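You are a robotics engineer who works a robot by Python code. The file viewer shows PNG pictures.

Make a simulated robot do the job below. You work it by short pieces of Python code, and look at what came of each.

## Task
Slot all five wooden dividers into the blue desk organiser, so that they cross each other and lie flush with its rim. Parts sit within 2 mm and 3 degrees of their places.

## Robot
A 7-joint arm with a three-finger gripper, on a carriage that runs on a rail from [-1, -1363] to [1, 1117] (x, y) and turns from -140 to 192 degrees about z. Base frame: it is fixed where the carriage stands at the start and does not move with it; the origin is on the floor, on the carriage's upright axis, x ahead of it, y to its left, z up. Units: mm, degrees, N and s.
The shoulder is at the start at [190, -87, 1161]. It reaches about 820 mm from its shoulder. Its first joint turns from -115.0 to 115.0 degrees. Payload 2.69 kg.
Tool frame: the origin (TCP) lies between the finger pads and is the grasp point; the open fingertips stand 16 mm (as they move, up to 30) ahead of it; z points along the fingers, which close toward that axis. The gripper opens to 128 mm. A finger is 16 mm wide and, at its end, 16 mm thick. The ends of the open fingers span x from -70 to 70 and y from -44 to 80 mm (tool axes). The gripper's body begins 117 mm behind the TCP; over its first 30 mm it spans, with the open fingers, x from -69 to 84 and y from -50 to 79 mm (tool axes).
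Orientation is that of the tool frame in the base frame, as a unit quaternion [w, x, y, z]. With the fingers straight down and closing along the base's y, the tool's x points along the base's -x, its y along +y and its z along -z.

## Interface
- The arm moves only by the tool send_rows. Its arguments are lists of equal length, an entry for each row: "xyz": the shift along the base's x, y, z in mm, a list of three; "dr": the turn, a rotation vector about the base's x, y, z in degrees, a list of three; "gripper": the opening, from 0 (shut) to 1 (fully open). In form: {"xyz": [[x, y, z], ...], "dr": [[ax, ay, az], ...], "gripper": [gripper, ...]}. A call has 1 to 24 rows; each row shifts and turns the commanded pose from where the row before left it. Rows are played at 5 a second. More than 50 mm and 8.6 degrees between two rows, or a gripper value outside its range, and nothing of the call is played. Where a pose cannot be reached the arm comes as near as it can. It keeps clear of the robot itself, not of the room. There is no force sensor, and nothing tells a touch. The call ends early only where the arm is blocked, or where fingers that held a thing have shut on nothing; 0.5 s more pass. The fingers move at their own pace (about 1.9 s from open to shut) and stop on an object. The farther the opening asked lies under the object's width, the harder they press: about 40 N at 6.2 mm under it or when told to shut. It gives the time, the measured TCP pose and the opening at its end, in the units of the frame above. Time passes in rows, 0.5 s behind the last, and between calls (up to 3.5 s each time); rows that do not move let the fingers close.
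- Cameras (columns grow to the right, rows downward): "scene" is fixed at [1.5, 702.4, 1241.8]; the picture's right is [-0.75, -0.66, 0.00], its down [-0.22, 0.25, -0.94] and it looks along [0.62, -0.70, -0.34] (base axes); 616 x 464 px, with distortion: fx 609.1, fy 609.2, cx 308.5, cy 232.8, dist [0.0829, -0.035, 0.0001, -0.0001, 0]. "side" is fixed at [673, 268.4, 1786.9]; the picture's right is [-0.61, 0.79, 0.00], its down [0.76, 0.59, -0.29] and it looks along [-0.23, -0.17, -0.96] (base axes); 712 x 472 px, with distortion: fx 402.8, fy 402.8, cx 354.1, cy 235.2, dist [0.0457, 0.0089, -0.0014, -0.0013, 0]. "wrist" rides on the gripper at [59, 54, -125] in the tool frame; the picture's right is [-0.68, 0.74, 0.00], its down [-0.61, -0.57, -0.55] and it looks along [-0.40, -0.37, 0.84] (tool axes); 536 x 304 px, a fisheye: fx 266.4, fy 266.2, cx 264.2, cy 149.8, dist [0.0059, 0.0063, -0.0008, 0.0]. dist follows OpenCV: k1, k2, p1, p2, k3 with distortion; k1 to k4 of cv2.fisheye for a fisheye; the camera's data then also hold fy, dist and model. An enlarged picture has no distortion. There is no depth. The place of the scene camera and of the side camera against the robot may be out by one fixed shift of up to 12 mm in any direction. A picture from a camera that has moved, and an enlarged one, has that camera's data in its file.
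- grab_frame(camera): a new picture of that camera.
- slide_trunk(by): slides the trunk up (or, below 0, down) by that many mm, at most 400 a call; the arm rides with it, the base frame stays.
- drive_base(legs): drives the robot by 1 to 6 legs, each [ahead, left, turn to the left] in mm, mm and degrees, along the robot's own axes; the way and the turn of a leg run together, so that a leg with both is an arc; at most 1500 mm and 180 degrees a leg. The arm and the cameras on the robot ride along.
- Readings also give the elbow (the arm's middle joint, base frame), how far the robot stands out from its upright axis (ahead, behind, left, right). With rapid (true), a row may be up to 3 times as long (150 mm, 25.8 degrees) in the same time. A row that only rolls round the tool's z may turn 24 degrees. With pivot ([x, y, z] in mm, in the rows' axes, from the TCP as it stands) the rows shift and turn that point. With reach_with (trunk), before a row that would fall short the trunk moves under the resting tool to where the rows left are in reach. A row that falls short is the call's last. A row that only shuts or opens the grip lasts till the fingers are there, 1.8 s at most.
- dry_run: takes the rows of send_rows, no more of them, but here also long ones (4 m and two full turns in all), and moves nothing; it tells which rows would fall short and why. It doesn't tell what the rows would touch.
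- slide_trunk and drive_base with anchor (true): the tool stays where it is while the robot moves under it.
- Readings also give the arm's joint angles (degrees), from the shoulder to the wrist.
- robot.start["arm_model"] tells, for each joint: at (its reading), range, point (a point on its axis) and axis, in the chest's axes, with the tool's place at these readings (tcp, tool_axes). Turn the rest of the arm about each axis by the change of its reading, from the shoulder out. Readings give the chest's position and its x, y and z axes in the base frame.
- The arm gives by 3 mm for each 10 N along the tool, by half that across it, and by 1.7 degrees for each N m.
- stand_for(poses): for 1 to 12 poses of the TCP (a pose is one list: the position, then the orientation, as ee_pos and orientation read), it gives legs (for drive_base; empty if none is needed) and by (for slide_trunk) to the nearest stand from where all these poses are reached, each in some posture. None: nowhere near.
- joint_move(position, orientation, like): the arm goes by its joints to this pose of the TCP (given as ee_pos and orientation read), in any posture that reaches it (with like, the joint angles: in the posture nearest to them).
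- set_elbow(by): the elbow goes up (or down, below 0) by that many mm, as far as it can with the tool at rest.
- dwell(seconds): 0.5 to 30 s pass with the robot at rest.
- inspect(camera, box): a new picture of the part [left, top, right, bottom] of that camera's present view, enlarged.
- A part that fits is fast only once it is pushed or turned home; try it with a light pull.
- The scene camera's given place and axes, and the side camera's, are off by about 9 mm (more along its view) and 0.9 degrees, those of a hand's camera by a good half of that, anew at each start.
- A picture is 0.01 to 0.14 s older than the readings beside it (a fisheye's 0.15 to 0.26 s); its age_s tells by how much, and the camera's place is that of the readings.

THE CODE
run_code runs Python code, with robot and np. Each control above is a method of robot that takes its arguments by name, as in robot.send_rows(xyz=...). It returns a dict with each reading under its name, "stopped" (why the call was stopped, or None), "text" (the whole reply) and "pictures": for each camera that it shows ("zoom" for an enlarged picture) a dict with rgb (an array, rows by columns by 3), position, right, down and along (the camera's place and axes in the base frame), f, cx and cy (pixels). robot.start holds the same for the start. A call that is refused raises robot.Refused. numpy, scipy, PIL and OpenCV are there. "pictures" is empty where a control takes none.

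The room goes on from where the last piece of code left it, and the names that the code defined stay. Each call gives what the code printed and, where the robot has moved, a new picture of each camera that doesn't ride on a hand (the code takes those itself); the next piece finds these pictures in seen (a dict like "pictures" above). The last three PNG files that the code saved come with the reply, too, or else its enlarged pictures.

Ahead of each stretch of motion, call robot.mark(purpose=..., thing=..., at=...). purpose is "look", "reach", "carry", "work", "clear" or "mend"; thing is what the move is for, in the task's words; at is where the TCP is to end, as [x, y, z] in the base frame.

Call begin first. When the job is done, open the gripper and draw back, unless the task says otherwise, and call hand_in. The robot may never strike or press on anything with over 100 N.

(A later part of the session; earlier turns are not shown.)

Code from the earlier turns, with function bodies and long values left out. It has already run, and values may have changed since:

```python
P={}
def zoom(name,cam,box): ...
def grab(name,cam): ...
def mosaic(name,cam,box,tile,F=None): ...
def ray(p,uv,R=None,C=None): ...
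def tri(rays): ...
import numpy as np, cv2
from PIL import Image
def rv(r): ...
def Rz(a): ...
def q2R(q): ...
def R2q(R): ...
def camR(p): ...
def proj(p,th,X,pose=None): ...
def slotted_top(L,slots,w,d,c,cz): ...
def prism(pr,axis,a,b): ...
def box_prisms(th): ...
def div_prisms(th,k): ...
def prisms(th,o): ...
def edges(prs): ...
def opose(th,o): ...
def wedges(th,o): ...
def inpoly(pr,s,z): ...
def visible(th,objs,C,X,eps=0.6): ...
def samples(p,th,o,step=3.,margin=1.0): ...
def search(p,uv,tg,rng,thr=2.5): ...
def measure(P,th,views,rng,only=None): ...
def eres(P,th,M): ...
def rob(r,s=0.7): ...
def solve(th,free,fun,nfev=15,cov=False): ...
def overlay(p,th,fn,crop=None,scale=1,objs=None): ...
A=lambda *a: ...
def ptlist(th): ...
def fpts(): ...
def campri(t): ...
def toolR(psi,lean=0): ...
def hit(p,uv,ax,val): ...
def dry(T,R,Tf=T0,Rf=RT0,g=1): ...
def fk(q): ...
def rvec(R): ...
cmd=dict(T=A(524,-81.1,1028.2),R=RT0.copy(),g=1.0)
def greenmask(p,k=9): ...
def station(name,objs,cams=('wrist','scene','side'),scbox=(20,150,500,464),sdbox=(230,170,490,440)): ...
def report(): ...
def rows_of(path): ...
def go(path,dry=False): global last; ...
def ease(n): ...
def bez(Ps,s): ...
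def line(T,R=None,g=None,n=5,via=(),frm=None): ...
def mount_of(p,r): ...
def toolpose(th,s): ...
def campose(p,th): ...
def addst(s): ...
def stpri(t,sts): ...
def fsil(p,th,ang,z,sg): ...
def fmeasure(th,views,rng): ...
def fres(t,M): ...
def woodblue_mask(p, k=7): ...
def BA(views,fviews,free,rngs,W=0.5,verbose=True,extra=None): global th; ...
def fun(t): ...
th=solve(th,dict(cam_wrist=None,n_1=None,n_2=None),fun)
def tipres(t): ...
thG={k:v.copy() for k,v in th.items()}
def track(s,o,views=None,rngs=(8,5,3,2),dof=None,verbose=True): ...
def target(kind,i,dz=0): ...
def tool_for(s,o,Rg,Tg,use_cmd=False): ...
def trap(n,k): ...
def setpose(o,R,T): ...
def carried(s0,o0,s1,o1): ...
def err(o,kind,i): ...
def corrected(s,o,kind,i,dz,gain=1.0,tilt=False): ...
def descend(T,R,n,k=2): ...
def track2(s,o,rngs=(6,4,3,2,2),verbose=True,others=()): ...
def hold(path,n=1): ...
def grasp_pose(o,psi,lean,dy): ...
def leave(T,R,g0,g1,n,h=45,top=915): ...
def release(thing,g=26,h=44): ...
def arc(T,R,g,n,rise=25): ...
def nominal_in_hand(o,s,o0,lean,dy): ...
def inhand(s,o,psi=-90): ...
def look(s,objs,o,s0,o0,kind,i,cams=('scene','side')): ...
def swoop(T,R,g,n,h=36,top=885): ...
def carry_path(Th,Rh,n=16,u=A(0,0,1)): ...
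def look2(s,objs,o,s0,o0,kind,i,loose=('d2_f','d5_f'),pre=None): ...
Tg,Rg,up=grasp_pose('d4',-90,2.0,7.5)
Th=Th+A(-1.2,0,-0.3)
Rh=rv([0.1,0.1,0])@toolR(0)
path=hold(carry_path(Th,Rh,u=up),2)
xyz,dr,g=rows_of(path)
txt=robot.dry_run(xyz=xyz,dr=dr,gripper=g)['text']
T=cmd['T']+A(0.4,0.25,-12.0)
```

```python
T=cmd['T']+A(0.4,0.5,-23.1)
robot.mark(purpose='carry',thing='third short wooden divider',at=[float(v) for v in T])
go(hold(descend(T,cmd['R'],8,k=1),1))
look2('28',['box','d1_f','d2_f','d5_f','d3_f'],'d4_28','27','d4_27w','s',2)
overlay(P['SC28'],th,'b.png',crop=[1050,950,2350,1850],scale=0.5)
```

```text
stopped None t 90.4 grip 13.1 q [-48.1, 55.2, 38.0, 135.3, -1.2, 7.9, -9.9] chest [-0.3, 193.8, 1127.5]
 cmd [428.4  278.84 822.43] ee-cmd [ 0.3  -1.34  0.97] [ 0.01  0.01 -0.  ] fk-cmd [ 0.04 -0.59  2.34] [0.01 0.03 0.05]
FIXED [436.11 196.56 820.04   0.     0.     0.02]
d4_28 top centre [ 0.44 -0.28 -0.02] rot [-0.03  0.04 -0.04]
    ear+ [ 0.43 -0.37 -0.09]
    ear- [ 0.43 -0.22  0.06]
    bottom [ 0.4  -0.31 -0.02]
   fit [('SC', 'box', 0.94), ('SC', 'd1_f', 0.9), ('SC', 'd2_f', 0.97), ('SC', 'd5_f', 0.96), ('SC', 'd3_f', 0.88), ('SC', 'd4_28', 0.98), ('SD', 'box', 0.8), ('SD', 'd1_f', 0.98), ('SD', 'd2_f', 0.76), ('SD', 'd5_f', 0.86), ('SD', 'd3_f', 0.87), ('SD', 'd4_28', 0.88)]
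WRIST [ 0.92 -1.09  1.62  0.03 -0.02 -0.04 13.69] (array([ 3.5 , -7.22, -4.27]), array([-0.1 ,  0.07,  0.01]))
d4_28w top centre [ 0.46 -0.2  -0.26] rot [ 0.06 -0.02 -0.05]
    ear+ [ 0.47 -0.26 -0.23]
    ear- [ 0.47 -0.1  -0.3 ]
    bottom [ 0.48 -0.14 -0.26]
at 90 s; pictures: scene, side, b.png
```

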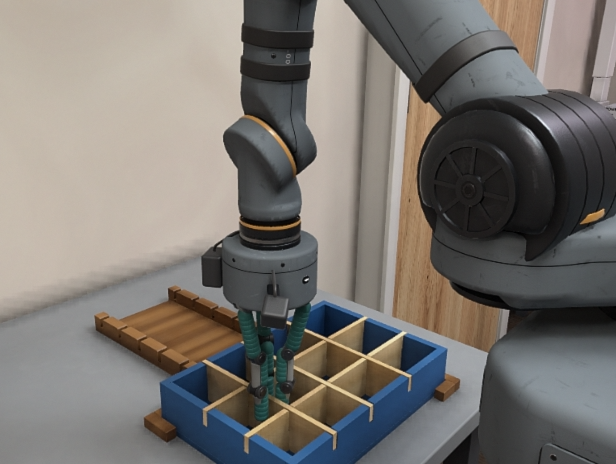

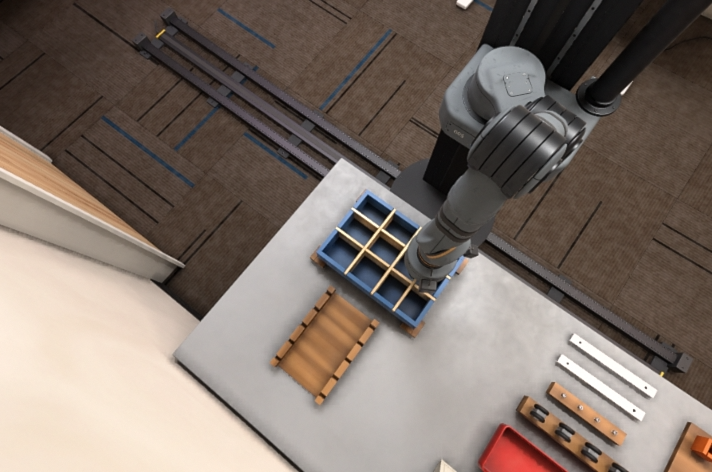

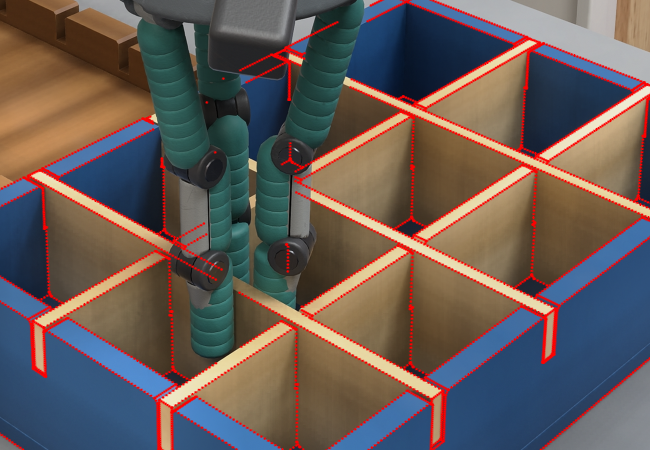

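```python
th['d4_f']=th['d4_28'].copy()
S0=cmd['T'].copy(); Te=S0+A(0,0,180)
robot.mark(purpose='clear',thing='third short wooden divider',at=[float(v) for v in Te])
path=[(S0.copy(),cmd['R'].copy(),22/128)]+[(S0+A(0,0,z),cmd['R'].copy(),22/128 if z<70 else 1.0) for z in(4,14,30,52,78,105,130,151,167,177,180)]
xyz,dr,g=rows_of(path); txt=robot.dry_run(xyz=xyz,dr=dr,gripper=g)['text']; print(txt); assert 'every row' in txt
go(path)
F=['d2_f','d5_f','d1_f','d3_f','d4_f']
station('29',['box']+F); addst('29')
BA(['SC29','SD29','W29'],['W29'],{'n_29':None,'box':[0,1,5],**{k:None for k in F}},(8,5,3,2,2))
for o,k,i in zip(F,'llsss',(0,1,0,1,2)): err(o,k,i)
print('box moved',th['box']-thG['box'])
Image.fromarray(P['SC29']['rgb'][850:,750:2750]).save('a.png')
Image.fromarray(cv2.resize(P['W29']['rgb'],None,fx=.5,fy=.5,interpolation=cv2.INTER_AREA)).save('b.png')
```

```text
every row is in reach
stopped None t 93.3 grip 127.9 q [-41.2, 45.8, 3.6, 127.7, -15.0, 57.0, -19.8] chest [-0.6, 193.9, 1127.5]
 cmd [ 428.4   278.84 1002.43] ee-cmd [-0.2  -0.84  2.07] [ 0.01 -0.1  -0.  ] fk-cmd [-0.79 -0.93  2.02] [ 0.05  0.01 -0.12]
SC29 2152 med 0.22 in 0.96 | SD29 2436 med 0.14 in 0.89 | W29 2274 med 0.15 in 0.93 | 
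[('W29', 65, 0.4)]
n_29 [ 0.26 -1.12 -0.48  0.02 -0.08 -0.   71.42] [0.15 0.11 0.1  0.03 0.04 0.02 0.07]
box [436.1  196.56 820.04   0.     0.     0.02] [0.02 0.02 0.   0.   0.   0.01]
d2_f [396.27 196.51 819.94  -0.02  -0.04  -0.03] [0.04 0.06 0.05 0.03 0.09 0.02]
d5_f [461.17 196.52 819.92  -0.03  -0.04  -0.02] [0.04 0.06 0.05 0.03 0.09 0.02]
d1_f [435.85 136.91 820.     0.22   0.03 -90.  ] [0.08 0.07 0.07 0.11 0.05 0.05]
d3_f [435.79 216.86 819.98   0.15   0.   -89.97] [0.08 0.06 0.07 0.11 0.05 0.04]
d4_f [436.53 281.42 819.94   0.01   0.02 -89.97] [0.09 0.05 0.07 0.09 0.05 0.03]
d2_f top centre [ 0.06 -0.03 -0.1 ] rot [-0.02 -0.04 -0.05]
    ear+ [ 0.2  -0.04 -0.15]
    ear- [-0.05 -0.04 -0.05]
    bottom [ 0.1  -0.05 -0.1 ]
d5_f top centre [ 0.07 -0.05 -0.11] rot [-0.03 -0.04 -0.04]
    ear+ [ 0.18 -0.06 -0.19]
    ear- [-0.02 -0.06 -0.04]
    bottom [ 0.11 -0.07 -0.11]
d1_f top centre [-0.28  0.26 -0.03] rot [ 0.22  0.03 -0.02]
    ear+ [-0.29  0.31 -0.08]
    ear- [-0.29  0.37  0.02]
    bottom [-0.3   0.46 -0.03]
d3_f top centre [-0.31  0.32 -0.06] rot [0.15 0.   0.01]
    ear+ [-0.31  0.39 -0.06]
    ear- [-0.31  0.34 -0.05]
    bottom [-0.31  0.45 -0.06]
d4_f top centre [ 0.46 -0.04 -0.1 ] rot [0.01 0.02 0.01]
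    ear+ [ 0.45 -0.02 -0.13]
    ear- [ 0.45 -0.04 -0.07]
    bottom [ 0.44 -0.03 -0.1 ]
box moved [ 0.48 -0.04  0.    0.    0.    0.05]
at 93 s; pictures: scene, side, a.png, b.png
```

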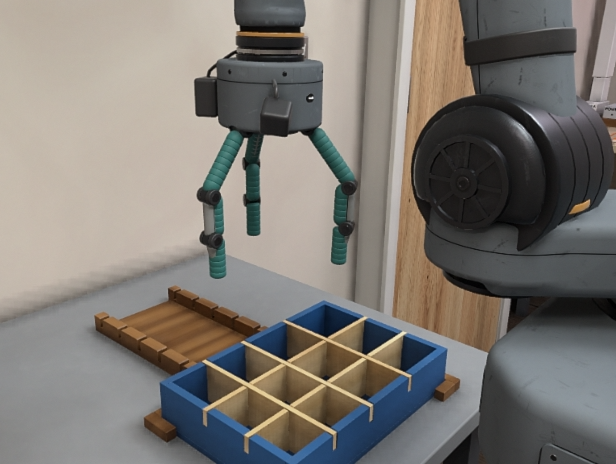

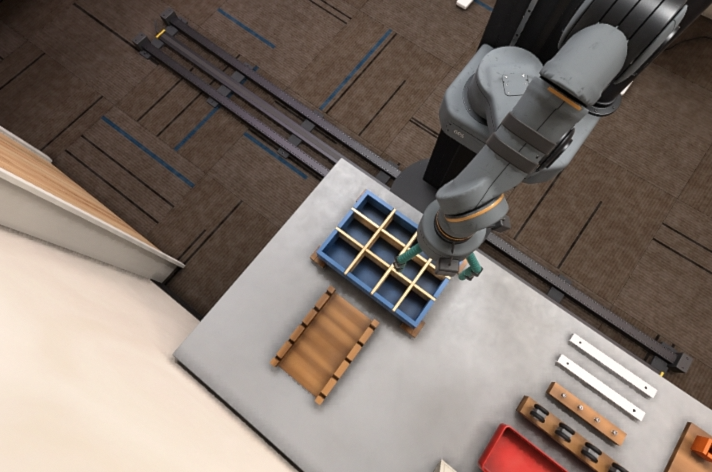

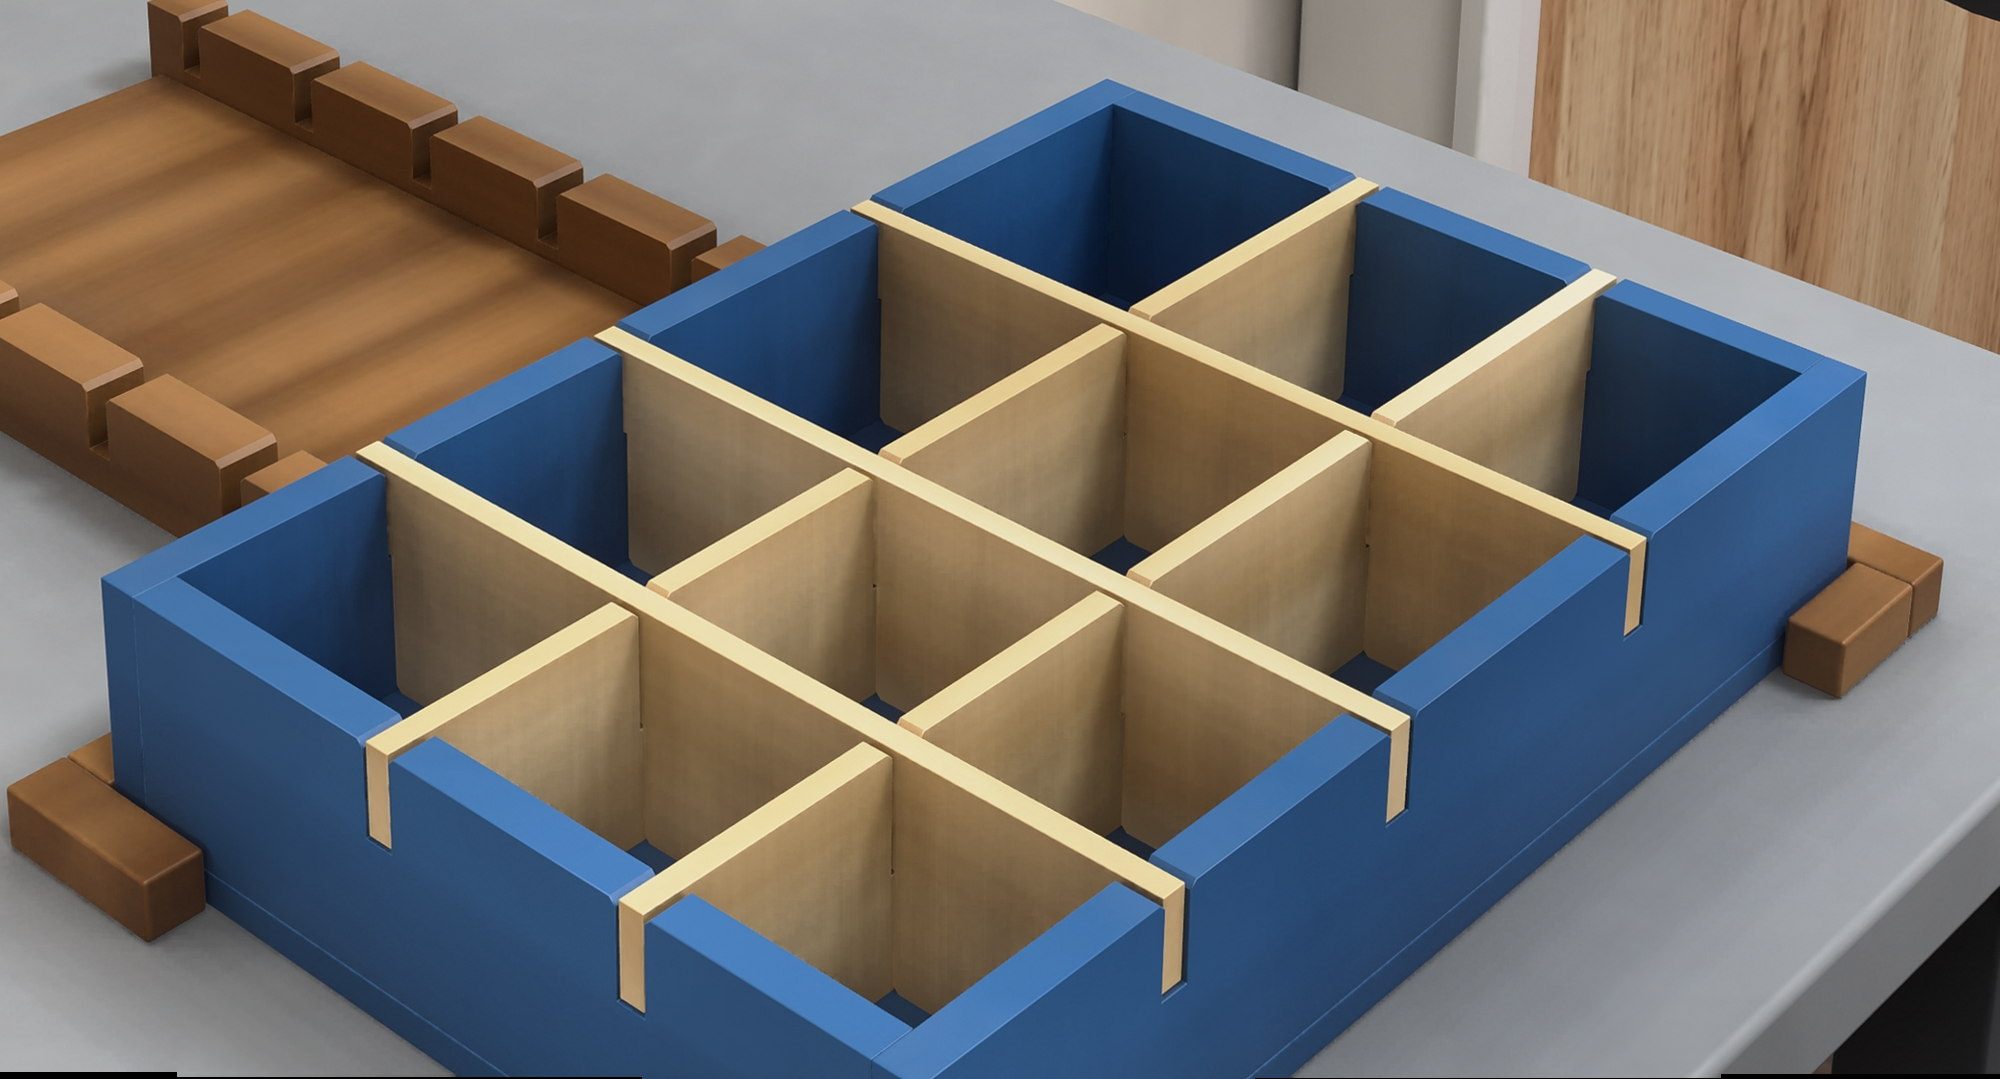

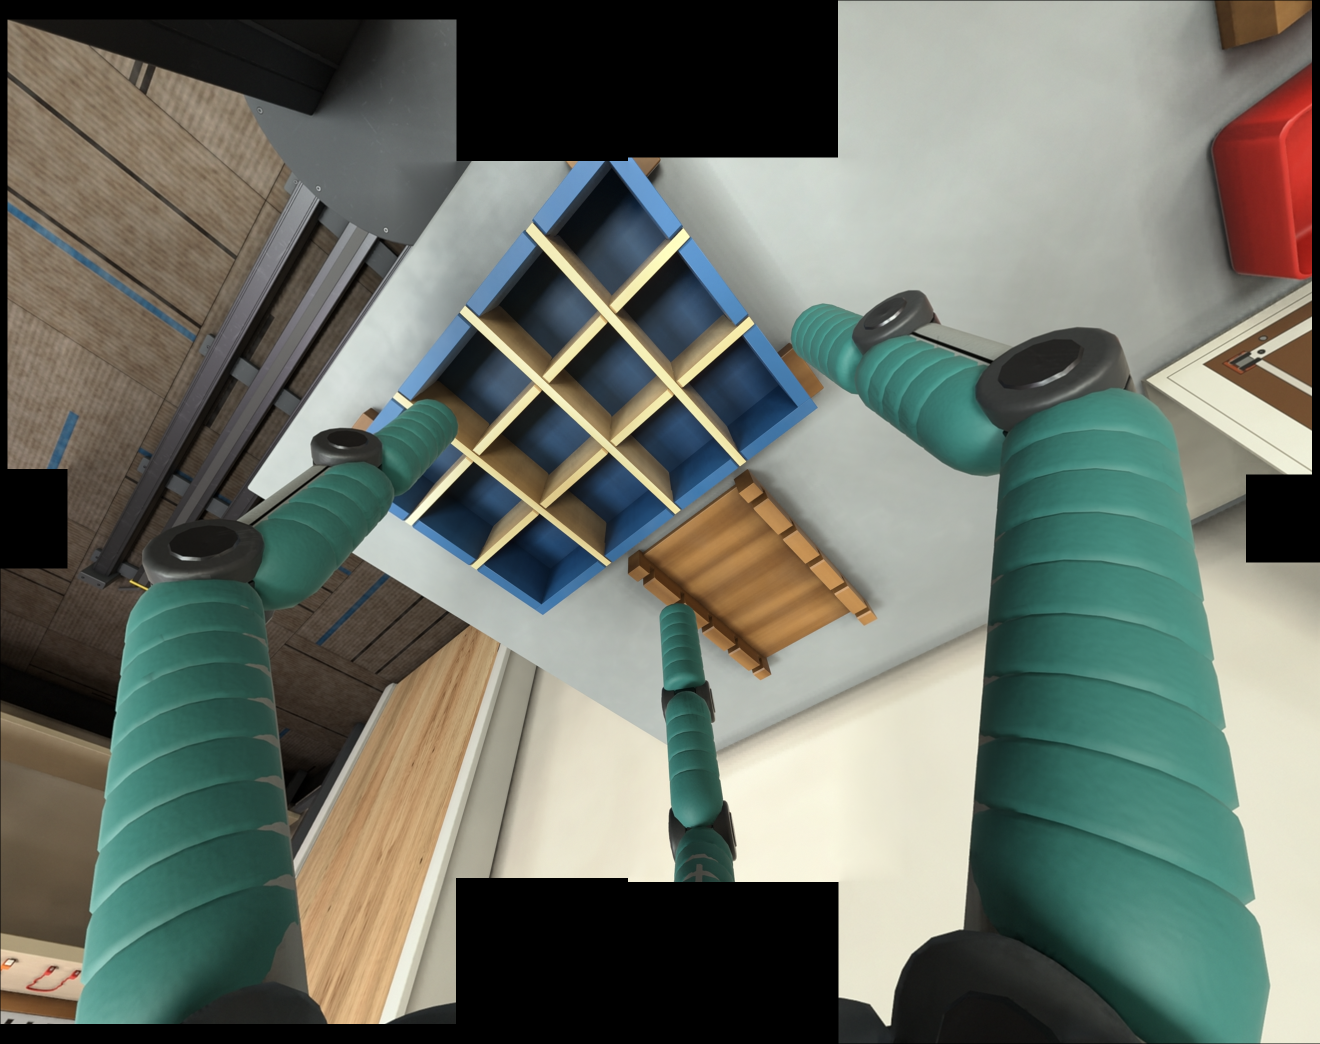

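Request:
hand_in()

```text
Handed in.
```

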